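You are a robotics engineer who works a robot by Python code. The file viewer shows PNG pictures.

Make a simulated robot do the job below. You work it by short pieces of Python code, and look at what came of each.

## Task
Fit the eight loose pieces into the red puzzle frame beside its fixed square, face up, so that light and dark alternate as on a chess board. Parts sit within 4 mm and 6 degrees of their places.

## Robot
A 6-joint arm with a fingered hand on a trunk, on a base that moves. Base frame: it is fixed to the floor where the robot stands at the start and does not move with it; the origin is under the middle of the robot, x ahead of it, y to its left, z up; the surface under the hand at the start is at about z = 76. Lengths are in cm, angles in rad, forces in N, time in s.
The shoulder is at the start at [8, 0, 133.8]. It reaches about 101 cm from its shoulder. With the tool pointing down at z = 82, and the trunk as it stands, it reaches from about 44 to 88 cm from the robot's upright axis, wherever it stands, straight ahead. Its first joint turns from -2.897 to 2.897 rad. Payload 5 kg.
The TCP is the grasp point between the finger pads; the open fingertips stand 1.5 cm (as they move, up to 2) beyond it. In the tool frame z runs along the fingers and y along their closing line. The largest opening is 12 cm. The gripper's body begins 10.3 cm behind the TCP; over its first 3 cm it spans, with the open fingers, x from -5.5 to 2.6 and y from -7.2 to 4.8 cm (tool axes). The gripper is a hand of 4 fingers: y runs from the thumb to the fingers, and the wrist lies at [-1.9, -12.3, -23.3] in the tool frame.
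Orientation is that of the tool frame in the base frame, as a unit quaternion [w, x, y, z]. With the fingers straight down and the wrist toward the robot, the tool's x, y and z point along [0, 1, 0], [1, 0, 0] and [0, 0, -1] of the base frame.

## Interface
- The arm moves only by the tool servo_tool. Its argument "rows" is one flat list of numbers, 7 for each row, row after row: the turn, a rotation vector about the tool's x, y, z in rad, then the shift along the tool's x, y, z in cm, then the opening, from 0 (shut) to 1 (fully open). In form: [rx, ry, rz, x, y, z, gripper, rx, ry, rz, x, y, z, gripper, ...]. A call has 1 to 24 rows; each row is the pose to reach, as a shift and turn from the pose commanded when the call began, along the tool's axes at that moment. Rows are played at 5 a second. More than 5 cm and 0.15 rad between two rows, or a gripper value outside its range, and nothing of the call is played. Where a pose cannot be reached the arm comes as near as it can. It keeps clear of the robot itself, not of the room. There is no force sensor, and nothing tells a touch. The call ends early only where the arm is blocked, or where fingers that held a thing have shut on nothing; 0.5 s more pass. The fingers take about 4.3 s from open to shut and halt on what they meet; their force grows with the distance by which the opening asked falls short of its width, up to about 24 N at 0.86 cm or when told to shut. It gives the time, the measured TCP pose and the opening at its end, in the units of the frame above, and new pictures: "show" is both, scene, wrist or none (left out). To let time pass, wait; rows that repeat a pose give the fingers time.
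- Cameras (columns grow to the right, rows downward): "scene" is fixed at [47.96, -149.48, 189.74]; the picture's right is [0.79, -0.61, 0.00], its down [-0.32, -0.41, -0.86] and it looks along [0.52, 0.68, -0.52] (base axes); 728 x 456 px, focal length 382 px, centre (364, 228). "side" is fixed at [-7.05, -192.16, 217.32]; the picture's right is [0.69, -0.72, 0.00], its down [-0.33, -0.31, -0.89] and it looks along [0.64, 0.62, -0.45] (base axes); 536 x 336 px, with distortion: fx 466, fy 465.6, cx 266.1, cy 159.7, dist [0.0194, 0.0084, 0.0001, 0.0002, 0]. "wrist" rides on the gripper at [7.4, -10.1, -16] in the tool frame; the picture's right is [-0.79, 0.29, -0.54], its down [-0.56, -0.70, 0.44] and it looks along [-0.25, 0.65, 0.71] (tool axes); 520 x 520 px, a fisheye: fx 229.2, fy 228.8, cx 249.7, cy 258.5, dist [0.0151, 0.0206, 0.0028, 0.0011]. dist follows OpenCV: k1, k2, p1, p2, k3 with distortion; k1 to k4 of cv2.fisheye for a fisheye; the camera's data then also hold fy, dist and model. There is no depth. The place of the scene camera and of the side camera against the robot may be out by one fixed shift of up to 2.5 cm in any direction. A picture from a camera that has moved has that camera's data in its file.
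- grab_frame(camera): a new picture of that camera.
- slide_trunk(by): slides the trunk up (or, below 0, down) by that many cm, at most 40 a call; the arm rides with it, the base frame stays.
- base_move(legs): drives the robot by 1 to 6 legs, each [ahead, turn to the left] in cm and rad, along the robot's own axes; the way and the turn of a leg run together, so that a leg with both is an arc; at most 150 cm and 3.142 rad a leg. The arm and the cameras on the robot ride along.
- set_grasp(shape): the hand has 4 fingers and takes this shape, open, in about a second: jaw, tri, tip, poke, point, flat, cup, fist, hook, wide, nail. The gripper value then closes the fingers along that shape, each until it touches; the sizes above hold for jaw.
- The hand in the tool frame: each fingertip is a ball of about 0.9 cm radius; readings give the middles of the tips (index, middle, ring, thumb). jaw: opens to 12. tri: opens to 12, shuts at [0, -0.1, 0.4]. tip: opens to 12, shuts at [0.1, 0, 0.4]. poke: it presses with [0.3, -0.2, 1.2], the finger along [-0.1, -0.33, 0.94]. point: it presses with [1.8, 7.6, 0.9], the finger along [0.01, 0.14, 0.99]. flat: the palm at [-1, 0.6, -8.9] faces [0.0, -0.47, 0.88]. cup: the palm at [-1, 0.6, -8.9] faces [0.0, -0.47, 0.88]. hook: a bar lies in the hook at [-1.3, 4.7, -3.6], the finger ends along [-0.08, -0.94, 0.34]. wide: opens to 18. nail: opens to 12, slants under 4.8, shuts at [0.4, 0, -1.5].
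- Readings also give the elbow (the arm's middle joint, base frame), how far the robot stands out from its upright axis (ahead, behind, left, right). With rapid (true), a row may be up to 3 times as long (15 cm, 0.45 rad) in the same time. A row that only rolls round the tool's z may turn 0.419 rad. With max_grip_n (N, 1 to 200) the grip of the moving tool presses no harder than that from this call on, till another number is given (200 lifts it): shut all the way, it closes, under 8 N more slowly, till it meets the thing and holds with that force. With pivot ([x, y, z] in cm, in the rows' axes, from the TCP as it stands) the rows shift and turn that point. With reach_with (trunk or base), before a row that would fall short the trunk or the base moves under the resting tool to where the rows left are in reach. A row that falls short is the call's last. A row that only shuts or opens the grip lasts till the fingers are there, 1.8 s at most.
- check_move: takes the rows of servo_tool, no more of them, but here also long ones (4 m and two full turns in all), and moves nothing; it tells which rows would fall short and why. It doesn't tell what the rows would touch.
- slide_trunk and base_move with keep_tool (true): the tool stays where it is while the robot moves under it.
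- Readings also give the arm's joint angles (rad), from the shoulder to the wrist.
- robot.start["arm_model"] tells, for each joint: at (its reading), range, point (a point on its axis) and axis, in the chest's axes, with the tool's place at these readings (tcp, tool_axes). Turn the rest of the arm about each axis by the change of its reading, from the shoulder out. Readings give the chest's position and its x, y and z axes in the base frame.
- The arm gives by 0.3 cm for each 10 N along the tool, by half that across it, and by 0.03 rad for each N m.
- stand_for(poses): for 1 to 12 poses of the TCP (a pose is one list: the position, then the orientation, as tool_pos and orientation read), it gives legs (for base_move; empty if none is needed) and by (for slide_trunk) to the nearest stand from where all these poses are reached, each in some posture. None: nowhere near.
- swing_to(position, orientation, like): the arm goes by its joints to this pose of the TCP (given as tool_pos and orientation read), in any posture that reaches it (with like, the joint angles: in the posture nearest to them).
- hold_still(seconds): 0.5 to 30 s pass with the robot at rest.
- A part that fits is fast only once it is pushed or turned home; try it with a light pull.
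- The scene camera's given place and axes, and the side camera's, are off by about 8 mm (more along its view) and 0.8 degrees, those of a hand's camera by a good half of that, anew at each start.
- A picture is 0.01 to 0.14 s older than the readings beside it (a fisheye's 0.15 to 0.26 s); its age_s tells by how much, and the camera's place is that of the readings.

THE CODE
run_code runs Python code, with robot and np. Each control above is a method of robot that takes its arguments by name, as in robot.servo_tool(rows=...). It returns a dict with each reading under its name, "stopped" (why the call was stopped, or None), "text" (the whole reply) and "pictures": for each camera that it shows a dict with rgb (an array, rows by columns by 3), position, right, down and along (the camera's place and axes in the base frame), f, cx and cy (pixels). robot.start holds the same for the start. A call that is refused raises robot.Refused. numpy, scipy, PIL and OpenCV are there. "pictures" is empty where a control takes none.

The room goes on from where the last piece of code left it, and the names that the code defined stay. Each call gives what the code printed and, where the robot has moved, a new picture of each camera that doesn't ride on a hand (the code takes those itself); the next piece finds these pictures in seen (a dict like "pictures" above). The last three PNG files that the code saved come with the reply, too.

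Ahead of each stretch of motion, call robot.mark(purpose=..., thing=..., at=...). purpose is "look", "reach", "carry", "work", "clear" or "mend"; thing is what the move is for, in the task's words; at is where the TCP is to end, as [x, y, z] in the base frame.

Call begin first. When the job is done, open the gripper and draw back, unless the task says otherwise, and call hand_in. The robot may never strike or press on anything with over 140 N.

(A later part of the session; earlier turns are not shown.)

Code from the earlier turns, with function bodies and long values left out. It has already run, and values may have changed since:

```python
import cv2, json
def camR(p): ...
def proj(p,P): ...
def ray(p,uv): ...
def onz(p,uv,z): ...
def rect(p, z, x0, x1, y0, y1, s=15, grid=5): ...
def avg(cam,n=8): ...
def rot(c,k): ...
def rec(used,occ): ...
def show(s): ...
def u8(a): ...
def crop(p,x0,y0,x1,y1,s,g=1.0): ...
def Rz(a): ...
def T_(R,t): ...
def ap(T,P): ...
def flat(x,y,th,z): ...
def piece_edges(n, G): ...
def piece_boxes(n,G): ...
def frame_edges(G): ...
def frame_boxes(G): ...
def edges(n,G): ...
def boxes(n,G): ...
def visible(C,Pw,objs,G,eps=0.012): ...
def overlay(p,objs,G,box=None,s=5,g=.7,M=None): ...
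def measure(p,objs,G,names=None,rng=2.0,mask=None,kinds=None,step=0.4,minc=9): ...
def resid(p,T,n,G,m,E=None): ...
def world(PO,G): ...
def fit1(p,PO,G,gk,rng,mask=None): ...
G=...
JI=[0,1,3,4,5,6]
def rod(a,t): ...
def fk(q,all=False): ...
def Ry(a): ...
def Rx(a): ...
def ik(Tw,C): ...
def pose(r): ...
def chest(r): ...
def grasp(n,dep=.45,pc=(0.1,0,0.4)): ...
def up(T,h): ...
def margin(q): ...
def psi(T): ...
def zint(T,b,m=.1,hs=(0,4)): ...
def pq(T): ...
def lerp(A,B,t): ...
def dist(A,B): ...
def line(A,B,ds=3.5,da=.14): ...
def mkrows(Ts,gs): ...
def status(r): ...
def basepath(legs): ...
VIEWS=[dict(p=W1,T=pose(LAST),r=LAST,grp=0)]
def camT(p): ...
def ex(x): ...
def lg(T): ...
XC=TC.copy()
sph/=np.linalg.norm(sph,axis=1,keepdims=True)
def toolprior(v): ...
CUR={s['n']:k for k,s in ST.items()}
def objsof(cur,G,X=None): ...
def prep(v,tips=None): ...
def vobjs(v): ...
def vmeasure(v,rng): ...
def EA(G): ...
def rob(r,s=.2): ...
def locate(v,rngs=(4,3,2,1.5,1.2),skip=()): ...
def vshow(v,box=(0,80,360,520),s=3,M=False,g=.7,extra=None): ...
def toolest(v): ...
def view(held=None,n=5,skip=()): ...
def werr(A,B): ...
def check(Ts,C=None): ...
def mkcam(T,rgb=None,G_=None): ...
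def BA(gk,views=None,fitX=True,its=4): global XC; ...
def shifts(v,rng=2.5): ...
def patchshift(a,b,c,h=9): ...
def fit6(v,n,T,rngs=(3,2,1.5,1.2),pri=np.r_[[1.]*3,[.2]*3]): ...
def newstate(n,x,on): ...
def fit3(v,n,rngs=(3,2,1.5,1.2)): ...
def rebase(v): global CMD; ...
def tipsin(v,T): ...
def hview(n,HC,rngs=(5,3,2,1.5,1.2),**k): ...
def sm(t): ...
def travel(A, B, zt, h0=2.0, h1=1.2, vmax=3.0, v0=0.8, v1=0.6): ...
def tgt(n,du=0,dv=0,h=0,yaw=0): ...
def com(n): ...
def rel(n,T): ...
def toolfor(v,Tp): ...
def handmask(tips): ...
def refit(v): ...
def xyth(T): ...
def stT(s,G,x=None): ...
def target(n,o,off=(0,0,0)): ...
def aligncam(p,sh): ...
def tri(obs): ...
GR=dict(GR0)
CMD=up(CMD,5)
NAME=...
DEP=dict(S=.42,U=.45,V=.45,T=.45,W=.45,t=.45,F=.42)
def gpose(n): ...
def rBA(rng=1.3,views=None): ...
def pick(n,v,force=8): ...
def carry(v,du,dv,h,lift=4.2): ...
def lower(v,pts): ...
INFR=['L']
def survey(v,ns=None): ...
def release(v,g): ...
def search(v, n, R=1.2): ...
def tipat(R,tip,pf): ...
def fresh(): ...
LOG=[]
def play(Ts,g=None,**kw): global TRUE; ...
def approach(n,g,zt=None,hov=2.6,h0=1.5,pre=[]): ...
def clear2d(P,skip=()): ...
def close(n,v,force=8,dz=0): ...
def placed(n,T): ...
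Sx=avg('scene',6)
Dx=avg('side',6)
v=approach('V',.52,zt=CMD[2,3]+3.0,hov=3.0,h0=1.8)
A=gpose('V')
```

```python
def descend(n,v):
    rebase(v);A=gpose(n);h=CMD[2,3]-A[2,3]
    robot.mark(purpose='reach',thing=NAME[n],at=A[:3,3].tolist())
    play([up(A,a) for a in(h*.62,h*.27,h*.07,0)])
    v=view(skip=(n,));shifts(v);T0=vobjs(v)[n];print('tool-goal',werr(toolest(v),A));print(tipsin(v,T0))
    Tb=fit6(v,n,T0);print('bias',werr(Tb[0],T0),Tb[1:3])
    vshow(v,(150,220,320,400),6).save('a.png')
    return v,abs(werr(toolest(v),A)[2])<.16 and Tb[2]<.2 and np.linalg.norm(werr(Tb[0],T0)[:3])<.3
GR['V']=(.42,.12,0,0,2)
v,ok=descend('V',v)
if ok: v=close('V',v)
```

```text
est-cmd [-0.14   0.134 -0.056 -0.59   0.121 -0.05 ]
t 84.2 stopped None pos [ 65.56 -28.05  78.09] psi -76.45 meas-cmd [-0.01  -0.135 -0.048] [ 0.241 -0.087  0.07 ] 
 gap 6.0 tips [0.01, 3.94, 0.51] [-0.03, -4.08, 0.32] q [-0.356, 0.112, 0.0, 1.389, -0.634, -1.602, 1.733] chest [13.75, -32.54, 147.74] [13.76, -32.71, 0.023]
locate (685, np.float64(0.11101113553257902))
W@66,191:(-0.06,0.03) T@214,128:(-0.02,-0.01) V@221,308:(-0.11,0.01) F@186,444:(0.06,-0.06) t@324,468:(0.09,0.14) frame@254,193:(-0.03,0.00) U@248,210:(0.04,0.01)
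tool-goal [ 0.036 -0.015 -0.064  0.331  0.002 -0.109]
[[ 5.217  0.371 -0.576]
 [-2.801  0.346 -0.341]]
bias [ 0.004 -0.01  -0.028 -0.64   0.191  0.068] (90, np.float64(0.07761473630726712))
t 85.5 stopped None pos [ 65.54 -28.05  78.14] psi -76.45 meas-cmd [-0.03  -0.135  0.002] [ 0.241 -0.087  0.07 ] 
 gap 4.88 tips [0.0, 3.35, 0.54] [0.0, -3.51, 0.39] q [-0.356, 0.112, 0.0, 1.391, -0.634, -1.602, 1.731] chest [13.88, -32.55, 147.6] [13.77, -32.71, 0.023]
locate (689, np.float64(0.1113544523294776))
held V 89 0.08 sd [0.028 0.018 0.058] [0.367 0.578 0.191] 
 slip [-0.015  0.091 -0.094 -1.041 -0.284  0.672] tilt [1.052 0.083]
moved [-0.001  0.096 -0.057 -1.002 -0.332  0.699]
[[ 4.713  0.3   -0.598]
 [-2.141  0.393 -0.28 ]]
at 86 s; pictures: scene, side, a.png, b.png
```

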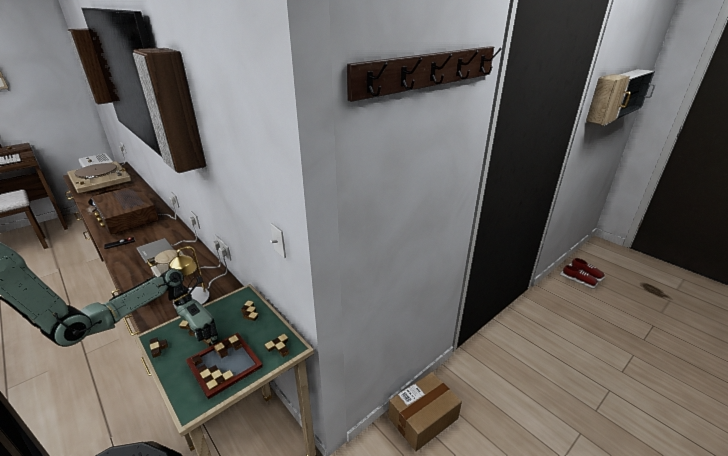

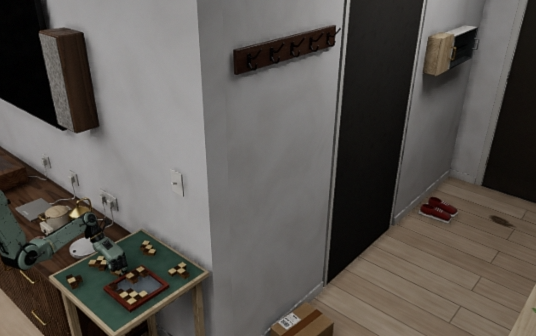

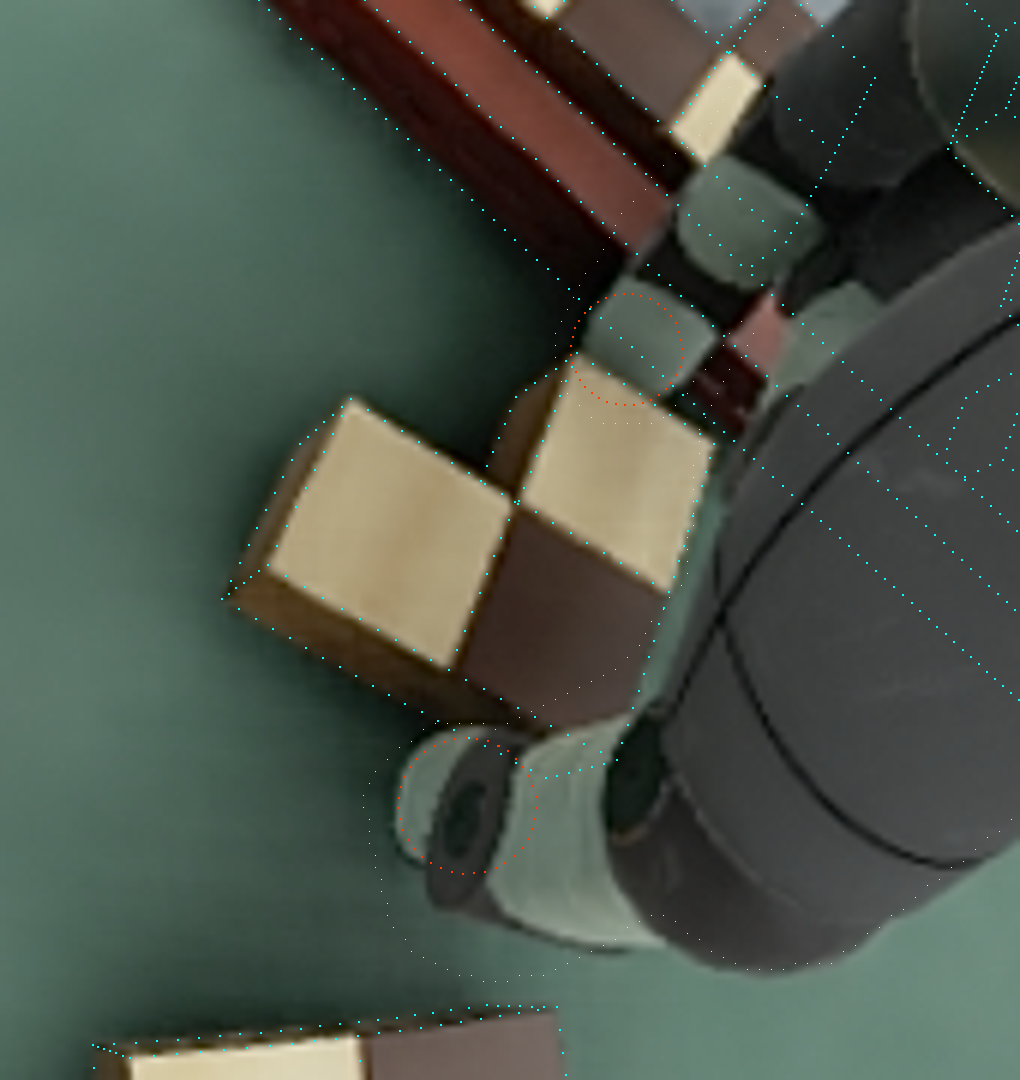

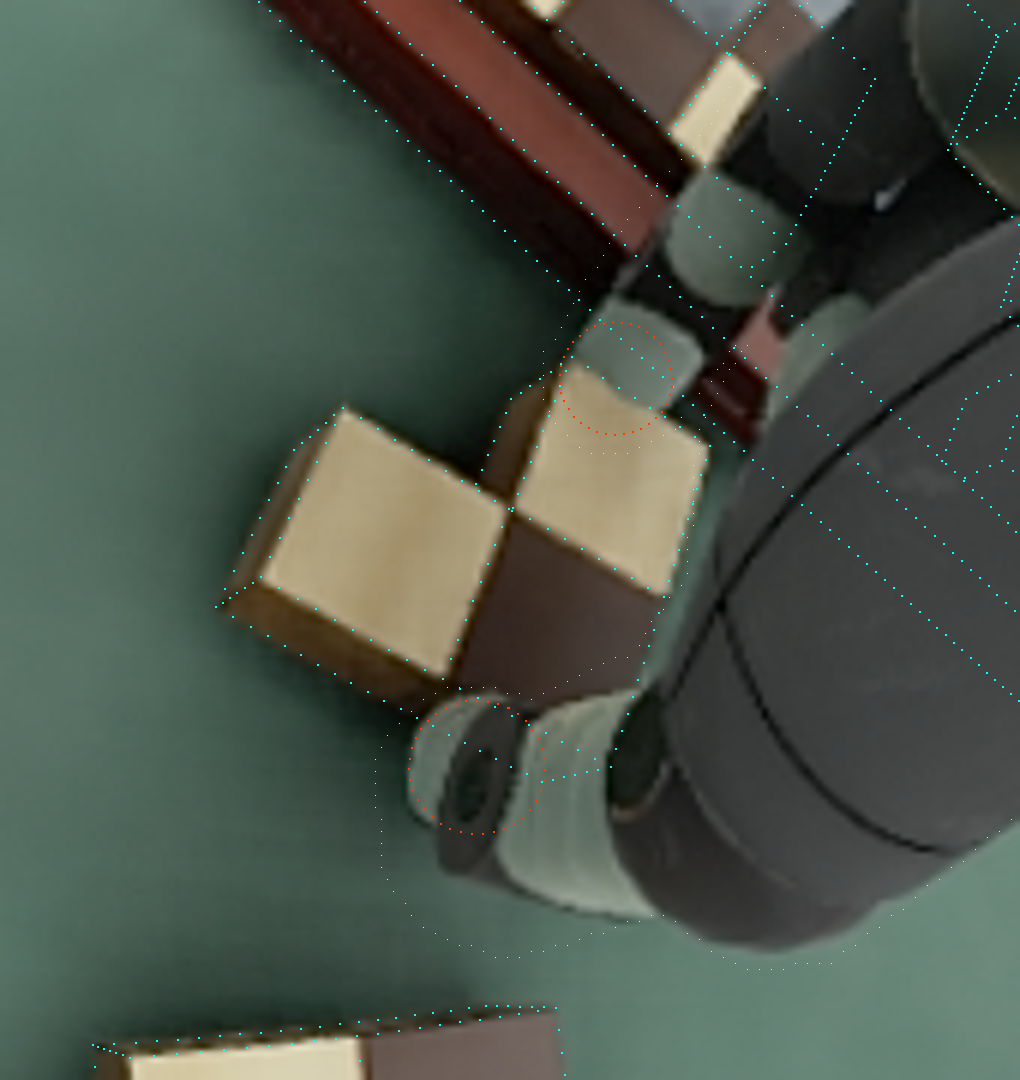

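```python
v=carry(v,.07,.3,2.35)
# fit joint backlash from the logged commands
def jac(q,C):
    T,pts,ax=fk(q,True);return np.r_[C[:3,:3]@np.cross(ax,T[:3,3]-pts).T,C[:3,:3]@ax.T]
C0=T_(Rz(.0266),[13.8,-32.55,147.75])
def logdata():
    Q=[];obs=[]
    for Ts,iv in LOG:
        Q+=[ik(T,C0) for T in Ts]
        if iv<len(VIEWS): obs.append((len(Q)-1,werr(toolest(VIEWS[iv]),Ts[-1]),Ts[-1],VIEWS[iv]))
    return np.array(Q),obs
Q,obs=logdata()
for i,e,T,w in obs:
    print(e,' dq(mrad) read',np.round((np.array(w['r']['joint angles'])[JI]-Q[i])*1000).astype(int),'vis',np.round((ik(toolest(w),C0)-Q[i])*1000).astype(int),'last',np.round((Q[i]-Q[i-1])*1000).astype(int))
```

```text
est-cmd [ 0.05  -0.01  -0.027  0.37  -0.047 -0.082]
rows 23 min margin 0.19 at 21
t 90.5 stopped None pos [ 61.45 -37.93  81.25] psi 91.95 meas-cmd [-0.047 -0.168 -0.066] [ 0.026 -0.01   0.222] 
 gap 4.79 tips [0.0, 3.35, 0.54] [0.0, -3.51, 0.39] q [0.417, 0.187, 0.0, 1.389, 0.579, -1.819, -1.916] chest [13.91, -32.57, 147.6] [13.76, -32.71, 0.023]
locate (719, np.float64(0.13983262683491324))
held V 90 0.08 sd [0.025 0.014 0.053] [0.295 0.509 0.16 ] 
 slip [-0.011 -0.007 -0.011 -0.906 -0.845 -0.662] tilt [-0.766 -0.613]
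rel [ 0.195  0.194  2.442  0.604 -0.773 -1.411] tool-cmd [-0.104 -0.129  0.131  0.153  0.215 -0.748]
T@348,461:(-0.03,0.11) F@275,206:(-0.09,0.05) t@201,164:(-0.04,-0.07) frame@254,422:(0.06,-0.12) L@176,437:(-0.03,0.03) S@190,383:(0.06,0.06) U@309,374:(-0.17,0.44) #@213,284:(-1.07,-0.45) V@220,308:(-0.02,0.01)
[[ 4.724  0.351 -0.506]
 [-2.134  0.362 -0.299]]
[-0.051 -0.041 -0.031  0.056 -0.002  0.063]  dq(mrad) read [ 4 -6  9  2 -4 -4] vis [ 1  0 -1  0 -1 -3] last [  62  140 -279  -30   64 -103]
[-0.047 -0.144  0.224 -0.061  0.056 -0.179]  dq(mrad) read [  2 -21  45  -7 -15  16] vis [  2  -9  24  -8 -11  14] last [ -1  22 -74  20  40 -39]
[-0.07  -0.208  0.022 -0.028  0.105 -0.367]  dq(mrad) read [  3 -39  82 -26 -26  41] vis [  3 -18  39 -14 -13  24] last [  0  18 -44  16  18 -25]
[ 0.048 -0.112  0.065 -0.111  0.054 -0.372]  dq(mrad) read [  1 -25  54 -17 -16  29] vis [ 1 -8 19 -9 -4 17] last [0 0 0 0 0 0]
[-0.127  0.039  0.062  0.234  0.087 -0.348]  dq(mrad) read [ 0 -5 13  2 -9 -3] vis [ 1 -2  6  5 -7  0] last [  3   8 -37   6  19  24]
[-0.119 -0.131  0.099  0.276 -0.168 -0.329]  dq(mrad) read [ 1 -8 19  3 -7 -2] vis [ 5 -8 18  4 -5 -4] last [ -3   9 -19   2   6   8]
[-0.1   -0.125  0.212  0.466 -0.264 -0.125]  dq(mrad) read [  2 -11  27   2  -9 -10] vis [  5 -12  31   5  -7 -11] last [ -7   7 -20  -6   2  19]
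[-0.041 -0.05   0.174  0.397 -0.311 -0.058]  dq(mrad) read [  2 -11  27   2  -8 -10] vis [  3 -10  26   4  -5  -8] last [0 0 0 0 0 0]
[-0.183  0.077  0.148 -0.193 -0.19  -0.107]  dq(mrad) read [-5 -5  9 -4 -5  2] vis [-6 -4  8 -4 -6  5] last [ -2  -1 -26   2  24  18]
[-0.137  0.052  0.085  0.137 -0.188 -0.216]  dq(mrad) read [-1 -7 14  0 -5  2] vis [-2 -4  9  2 -3  4] last [ 0  1 -7  0  5  4]
[-0.123  0.057  0.122  0.177 -0.236 -0.19 ]  dq(mrad) read [-1 -7 16  0 -5  0] vis [-2 -5 10  2 -3  4] last [0 0 0 0 0 0]
[-0.273 -0.068  0.205  0.328 -0.022 -0.939]  dq(mrad) read [ 7 -7  7  3 -3 -4] vis [ 9 -9 17  8 -3 12] last [ -2  12 -37 -11   0 -46]
at 91 s; pictures: scene, side, a.png, b.png
```

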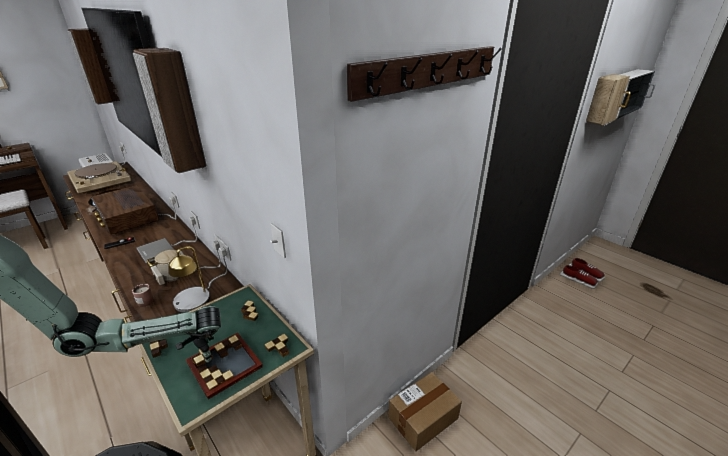

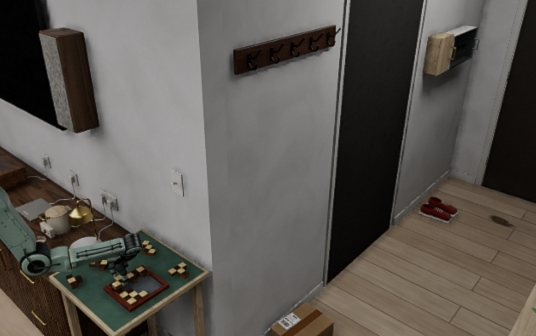

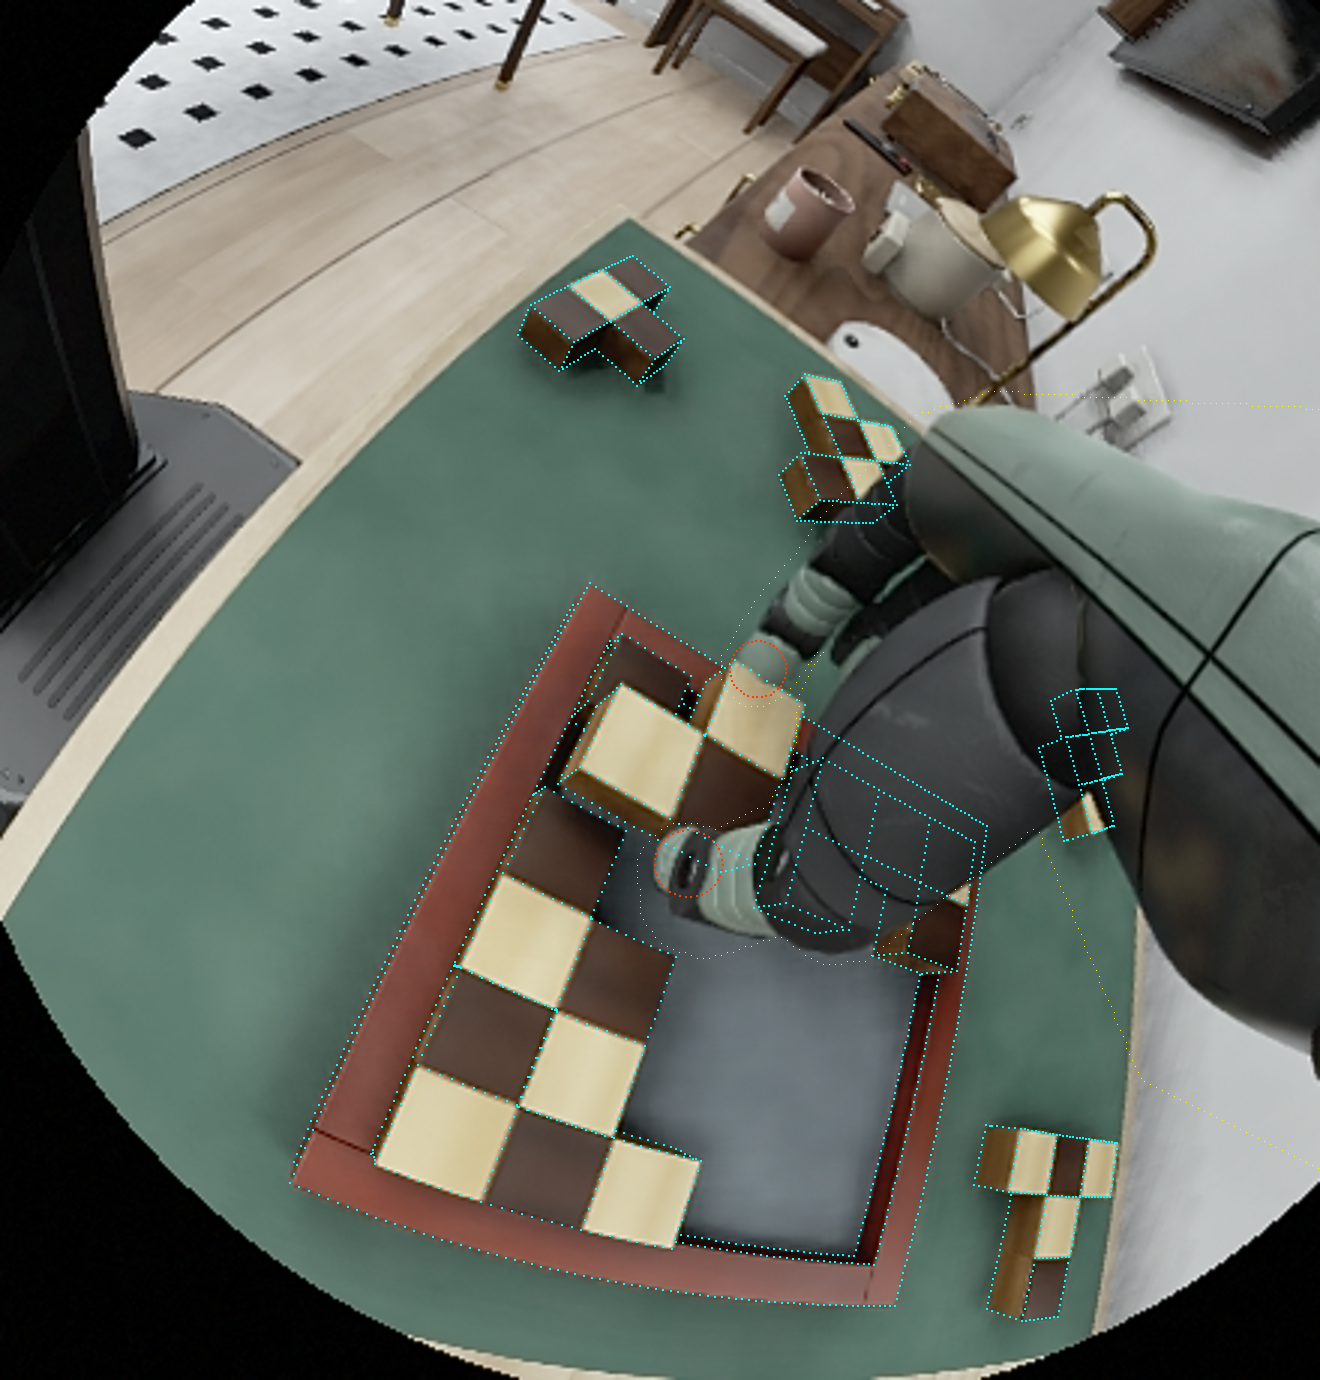

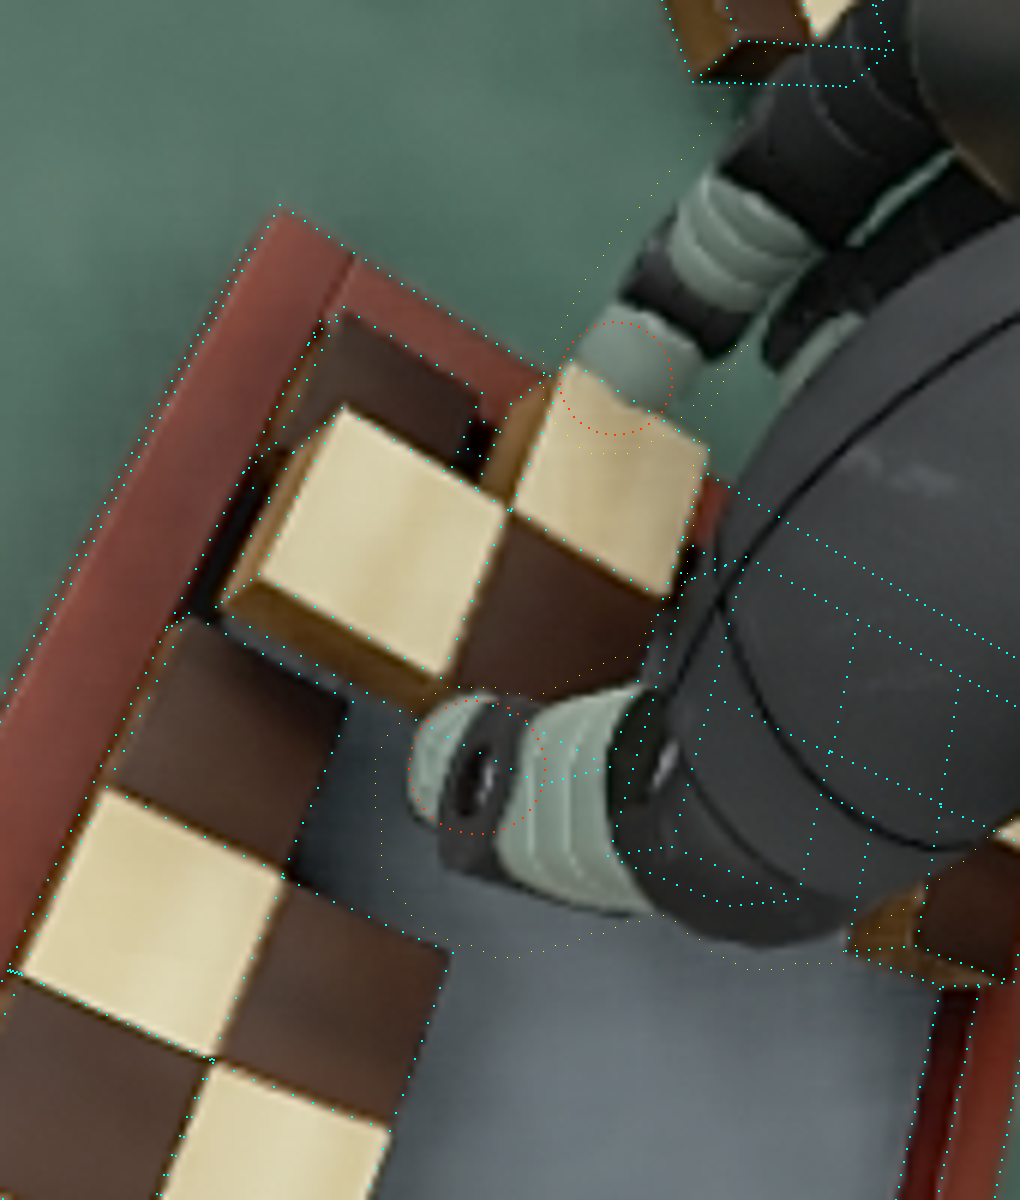

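```python
def cur(v): return rel(v['held'],v['C']@v['HC'])
v=lower(v,[(.05,.18,2.05)])
e=cur(v)
if abs(e[0]-.07)<.09 and abs(e[5])<.9:
    v=lower(v,[(.06,.16,1.6),(.04,.14,1.1),(0,.08,.72),(-.07,-.07,.55)])
```

```text
est-cmd [-0.104 -0.129  0.131  0.153  0.215 -0.748]
t 91.0 stopped None pos [ 61.38 -37.81  80.83] psi 92.98 meas-cmd [ 0.008 -0.064 -0.224] [-0.189  0.065  0.58 ] 
 gap 4.79 tips [0.0, 3.35, 0.54] [0.0, -3.51, 0.39] q [0.414, 0.201, 0.0, 1.358, 0.581, -1.826, -1.929] chest [13.93, -32.57, 147.6] [13.76, -32.71, 0.023]
locate (688, np.float64(0.13447627129197043))
held V 77 0.09 sd [0.03  0.016 0.064] [0.308 0.629 0.173] 
 slip [ 0.     0.003 -0.007  0.064 -0.026 -0.04 ] tilt [-0.647 -0.385]
rel [ 0.133  0.228  2.047  0.384 -0.647 -0.078] tool-cmd [ 0.043 -0.073  0.001 -0.694 -0.386 -0.037]
T@349,464:(-0.03,0.11) F@277,205:(-0.11,0.02) t@206,164:(0.02,-0.08) frame@254,426:(0.07,-0.10) L@174,437:(-0.04,0.13) S@189,388:(0.04,0.08) U@313,373:(-0.26,0.44) #@212,282:(-0.24,0.08) V@221,306:(-0.01,-0.01)
est-cmd [ 0.043 -0.073  0.001 -0.694 -0.386 -0.037]
t 92.1 stopped None pos [ 61.19 -37.62  79.45] psi 93.32 meas-cmd [ 0.074  0.02  -0.11 ] [0.679 0.058 0.876] 
 gap 4.78 tips [-0.01, 3.37, 0.45] [-0.03, -3.62, 0.34] q [0.415, 0.204, 0.0, 1.306, 0.585, -1.796, -1.963] chest [13.87, -32.58, 147.74] [13.77, -32.71, 0.023]
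locate (690, np.float64(0.15077698828214242))
held V 59 0.07 sd [0.038 0.021 0.076] [0.619 0.627 0.226] 
 slip [-0.01  -0.03  -0.007  0.118 -1.255 -0.217] tilt [ 0.471 -1.05 ]
rel [-0.073 -0.007  0.512  1.047  0.478  0.741] tool-cmd [ 0.045  0.032 -0.01   0.415  0.231  0.953]
T@362,466:(0.02,0.18) F@283,201:(-0.22,-0.02) t@212,161:(-0.04,-0.14) frame@258,435:(0.14,-0.06) L@178,448:(-0.06,0.00) S@196,386:(-0.04,0.01) U@321,373:(-0.25,0.35) #@228,282:(1.85,1.33) V@224,308:(-0.02,-0.01)
at 92 s; pictures: scene, side, a.png
```

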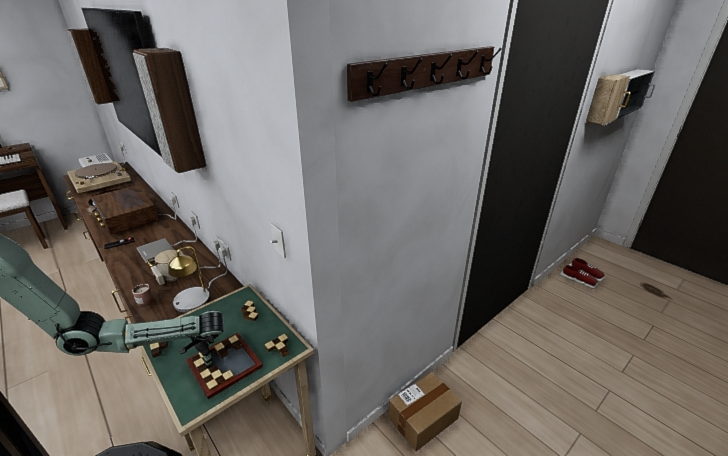

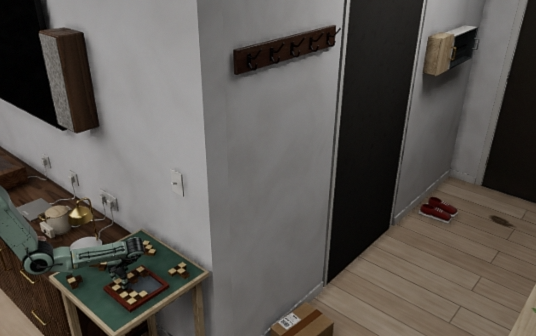

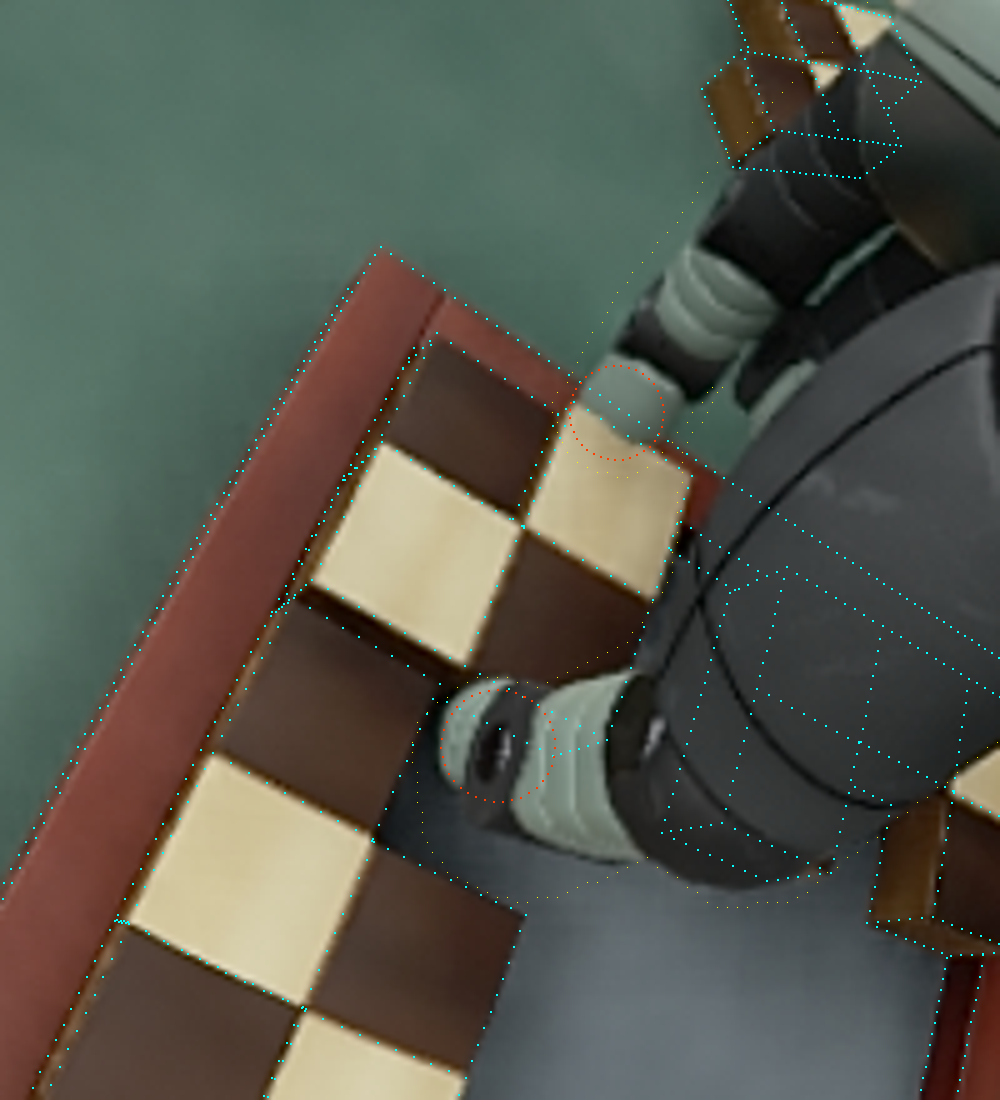

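```python
v=release(v,.50);survey(v)
```

```text
t 93.6 stopped None pos [ 61.12 -37.46  79.35] psi 93.44 meas-cmd [ 0.004  0.18  -0.21 ] [0.449 0.168 0.992] 
 gap 6.19 tips [0.02, 3.97, 0.45] [0.03, -3.99, 0.42] q [0.414, 0.202, 0.0, 1.304, 0.583, -1.794, -1.963] chest [13.86, -32.54, 147.72] [13.76, -32.71, 0.023]
locate (686, np.float64(0.15667151155430095))
search [ 0.972 -0.    -0.     0.5  ]
T@364,465:(0.07,0.17) F@284,200:(-0.19,0.00) t@214,161:(-0.03,-0.13) frame@263,438:(0.13,-0.08) L@180,449:(0.01,0.03) S@194,395:(-0.01,0.03) U@323,375:(-0.25,0.35) V@227,310:(-0.01,0.01) #@223,282:(-1.58,-0.73)
[[ 5.519  0.579 -0.076]
 [-2.441  0.51  -0.037]]
L flat [ 0.074 -0.049 -0.133] (114, np.float64(0.17)) 6dof [ 0.196 -0.024 -0.129  0.475 -6.727 -0.384] 0.14 sdz 0.03
S flat [ 0.146 -0.075  0.197] (100, np.float64(0.11)) 6dof [ 0.141 -0.062 -0.013  0.511  0.201  0.16 ] 0.10 sdz 0.03
U flat [0.084 0.009 0.506] (71, np.float64(0.08)) 6dof [ 0.127 -0.082  0.081 -0.028  0.095  0.632] 0.08 sdz 0.10
V flat [-0.068 -0.004  0.351] (68, np.float64(0.07)) 6dof [-0.101  0.021 -0.058  0.419  0.11   0.295] 0.05 sdz 0.07
at 94 s; pictures: scene, side, a.png
```

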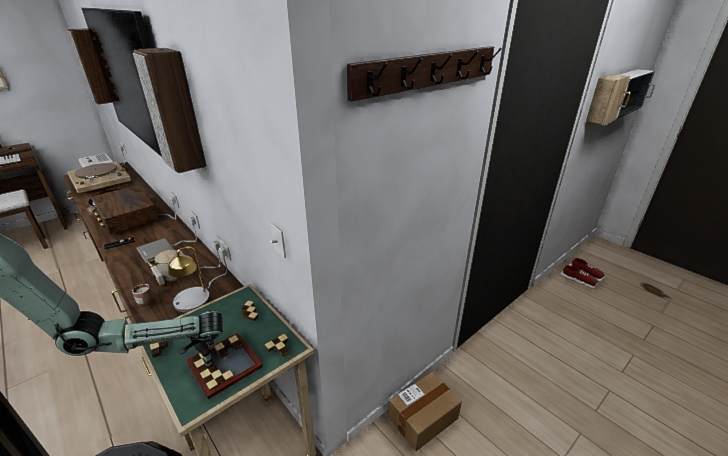

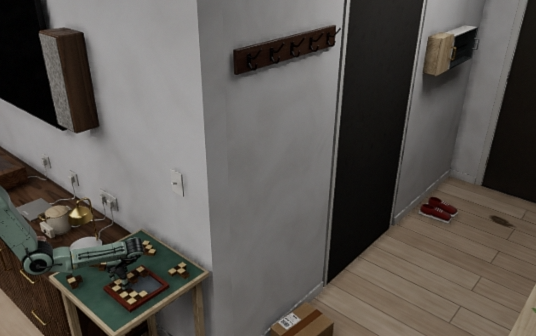

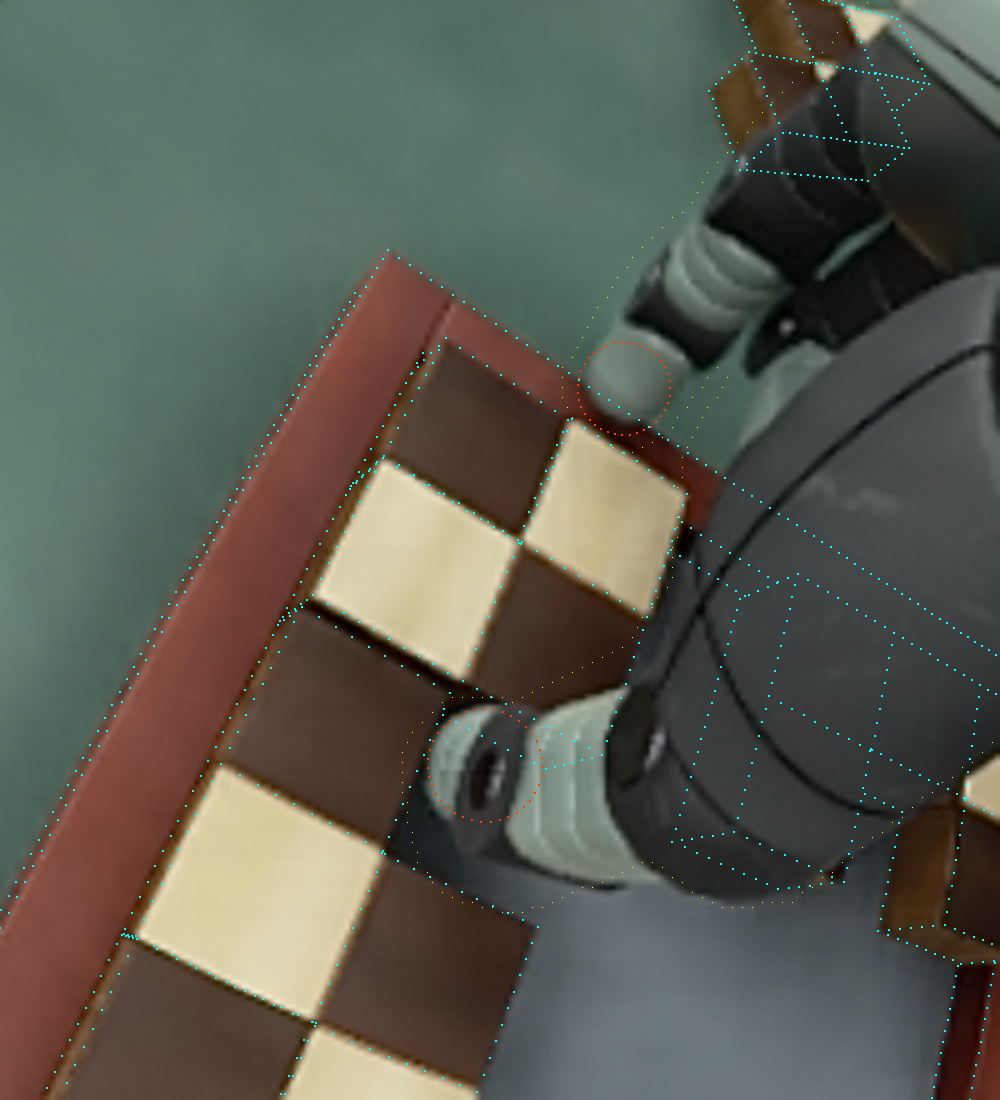

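```python
def handmask(tips):
    c=mkcam(XC);m=np.zeros((520,520),np.uint8);I=np.array(tips[0]);Th=np.array(tips[3]);e=int(np.interp(-Th[1],[2.1,3,4,4.5,7],[0,9,16,17,13]));l=int(np.interp(-Th[1],[4,7],[0,6]))
    cv2.fillPoly(m,[np.array([(520,200),(330,190),(305,198),(270,235),(264,262),(273,275),(266,290),(264-l,315),(250-l,335),(250-l,355+e),(273,371+e),(290,370+e),(350,322+e),(380,420),(440,450),(520,450)],np.int32)],1)
    def hull(L,extra=[]):
        q=np.concatenate([proj(c,np.array(a)+r*sph) for a,r in L]+[np.array(extra,float).reshape(-1,2)]);cv2.fillConvexPoly(m,cv2.convexHull(np.round(q).astype(np.int32)),1)
    I2=I+[0.1,min(1.5,6.9-I[1]),-1.5];T2=Th+[0,-max(0,min(1.4,(6.5+Th[1])*.4)),-1.5]
    hull([(I,1.2),(I2,1.3)]);hull([(I2,1.3)],[(268,240),(290,262)])
    hull([(Th+[0,-.1,.1],1.25),(T2,1.45)]);hull([(T2,1.45)],[(262,325),(258,362+e)])
    return m>0
for w in VIEWS: w['mask']=handmask(w['tips'])
locate(v,(1.5,1.2));rebase(v);GR['T']=(1,1,0,-10,3);DEP['T']=.42
v=approach('T',.80,zt=CMD[2,3]+3.2,h0=1.8);survey(v)
```

```text
est-cmd [-0.104  0.17  -0.24   0.451  0.276  0.987]
rows 24 min margin 0.17 at 0
rows 1 min margin 0.16 at 0
t 98.9 stopped None pos [ 85.39 -49.31  80.92] psi -88.51 meas-cmd [-0.006 -0.182  0.208] [-0.018  0.13  -0.357] 
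 gap 9.89 tips [-0.03, 5.68, 0.49] [0.01, -5.75, 0.44] q [0.108, 0.585, 0.0, 0.726, -0.688, -1.162, 1.756] chest [13.84, -32.54, 147.73] [13.76, -32.71, 0.023]
locate (353, np.float64(0.12686090800049307))
T@213,325:(-0.01,-0.00) frame@323,419:(0.15,0.03) S@395,435:(-0.01,0.14) U@335,477:(-0.20,-0.07) V@393,463:(0.14,0.09)
tool-cmd [ 0.101 -0.094  0.04   0.092  0.117 -0.437]
[[ 8.66   2.84   2.136]
 [-2.769  2.958  2.211]]
L flat [ 0.072 -0.041 -0.171] (1, np.float64(0.0)) 6dof [ 0.072 -0.041  0.    -0.     0.001 -0.17 ] 0.00 sdz 0.68
S flat [ 0.134 -0.061  0.643] (42, np.float64(0.1)) 6dof [ 0.089  0.434  0.332  0.942 -0.123  0.475] 0.06 sdz 0.28
U flat [0.093 0.042 0.264] (128, np.float64(0.16)) 6dof [ 0.064 -0.141 -0.176 -0.517 -0.24   0.484] 0.12 sdz 0.08
V flat [-0.079 -0.042  0.699] (36, np.float64(0.11)) 6dof [-0.071  0.256  0.207  0.664  1.592 -0.065] 0.14 sdz 0.20
at 99 s; pictures: scene, side, a.png
```

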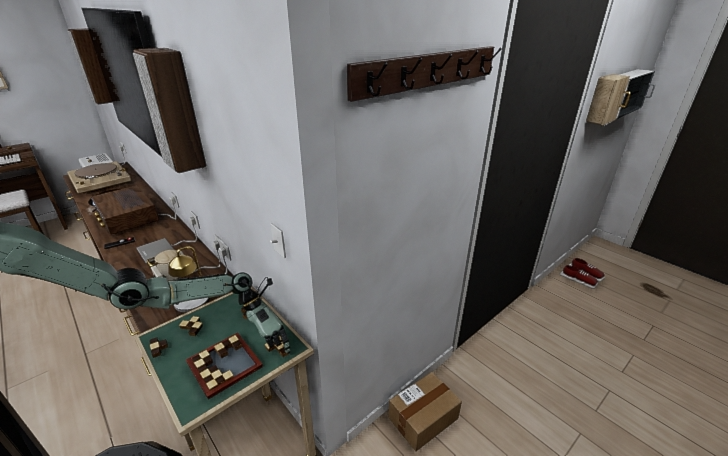

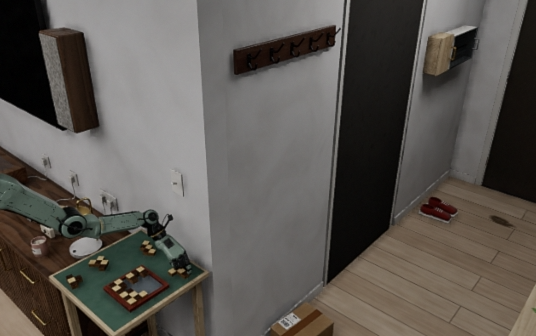

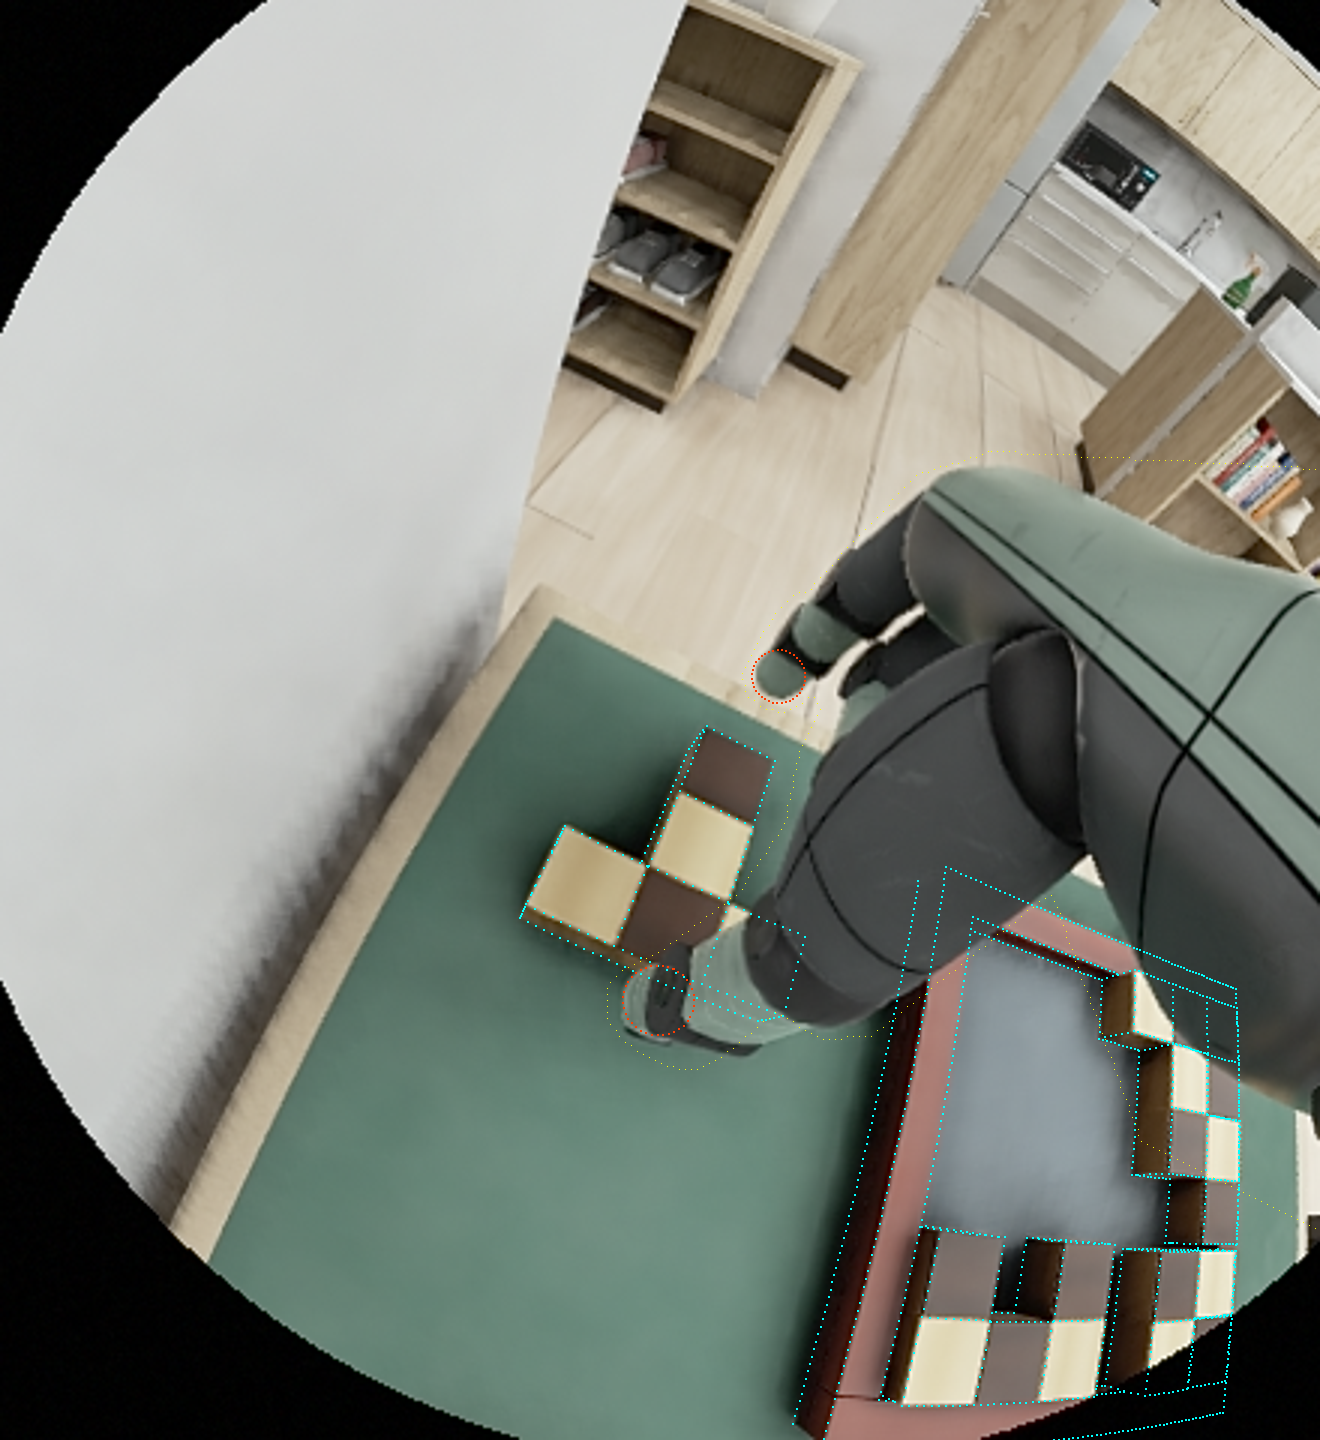

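```python
rBA()
for n in INFR: print(n,rel(n,objsof(CUR,G)[n]))
DEP['T']=.38
v,ok=descend('T',v)
if ok: v=close('T',v)
```

```text
BA med [0.09 0.09 0.09 0.1  0.11 0.1  0.11 0.12 0.11 0.1  0.1  0.1  0.1  0.09 0.1  0.1  0.12 0.12 0.1  0.12 0.12 0.09 0.13 0.11 0.09 0.11 0.1  0.11 0.1  0.11 0.11
 0.13 0.12 0.14 0.12 0.14] {'P': '2.803(0.003)', 'g': '0.043(0.001)', 'H': '1.902(0.003)', 'zt': '76.217(0.090)', 'fin': '8.472(0.008)', 'fw': '1.543(0.002)', 'fh': '1.796(0.004)', 'ff': '0.727(0.005)', 'bl': '0.052(0.005)', 'du': '-0.002(0.004)', 'dh': '0.086(0.006)', 'df': '-0.511(0.100)', 'dfy': '0.498(0.044)', 'dcx': '0.066(0.118)', 'dcy': '-0.016(0.152)', 'dk1': '0.001(0.001)', 'dk2': '-0.001(0.000)'} 
 cam in tool [  6.935  -9.367 -15.928] tcp shift [-0.399  0.728  0.106] [-0.043  0.322  0.132]
L [ 0.09  -0.017  0.     0.     0.    -0.125]
S [ 0.155 -0.043  0.     0.     0.     0.205]
U [0.093 0.04  0.    0.    0.    0.392]
V [-0.059  0.022  0.     0.     0.     0.461]
est-cmd [ 0.092 -0.097  0.025  0.039  0.05  -0.385]
t 100.0 stopped None pos [ 85.34 -49.01  78.21] psi -87.92 meas-cmd [-0.049  0.115  0.057] [0.046 0.131 0.234] 
 gap 9.89 tips [-0.03, 5.68, 0.49] [0.01, -5.75, 0.44] q [0.108, 0.639, 0.0, 0.545, -0.73, -1.059, 1.841] chest [13.87, -32.53, 147.73] [13.77, -32.71, 0.023]
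locate (165, np.float64(0.1424500095558666))
T@217,317:(0.23,-0.18) frame@323,422:(-0.01,-0.07) S@412,446:(-0.06,2.27) U@353,474:(-0.04,-0.00)
tool-goal [ 0.043 -0.051  0.026  0.05   0.038  0.2  ]
[[ 8.614  2.846 -0.434]
 [-2.816  2.836 -0.367]]
bias [-0.019 -0.059 -0.086 -0.1   -0.066 -0.024] (113, np.float64(0.0968210898139821))
t 101.7 stopped None pos [ 85.33 -49.01  78.19] psi -87.92 meas-cmd [-0.059  0.115  0.037] [0.046 0.131 0.234] 
 gap 7.89 tips [0.06, 4.61, 0.53] [-0.05, -5.16, 0.42] q [0.108, 0.639, 0.0, 0.545, -0.73, -1.059, 1.841] chest [13.88, -32.54, 147.73] [13.77, -32.71, 0.023]
locate (185, np.float64(0.14395424722188868))
held T 105 0.10 sd [0.02  0.007 0.054] [0.46  0.418 0.142] 
 slip [-0.026  0.06  -0.059  0.189 -0.102  0.101] tilt [-0.026  0.153]
moved [-0.009  0.159 -0.03   0.031 -0.152  0.33 ]
[[ 7.611  2.947 -0.379]
 [-2.159  2.803 -0.312]]
at 102 s; pictures: scene, side, a.png, b.png
```

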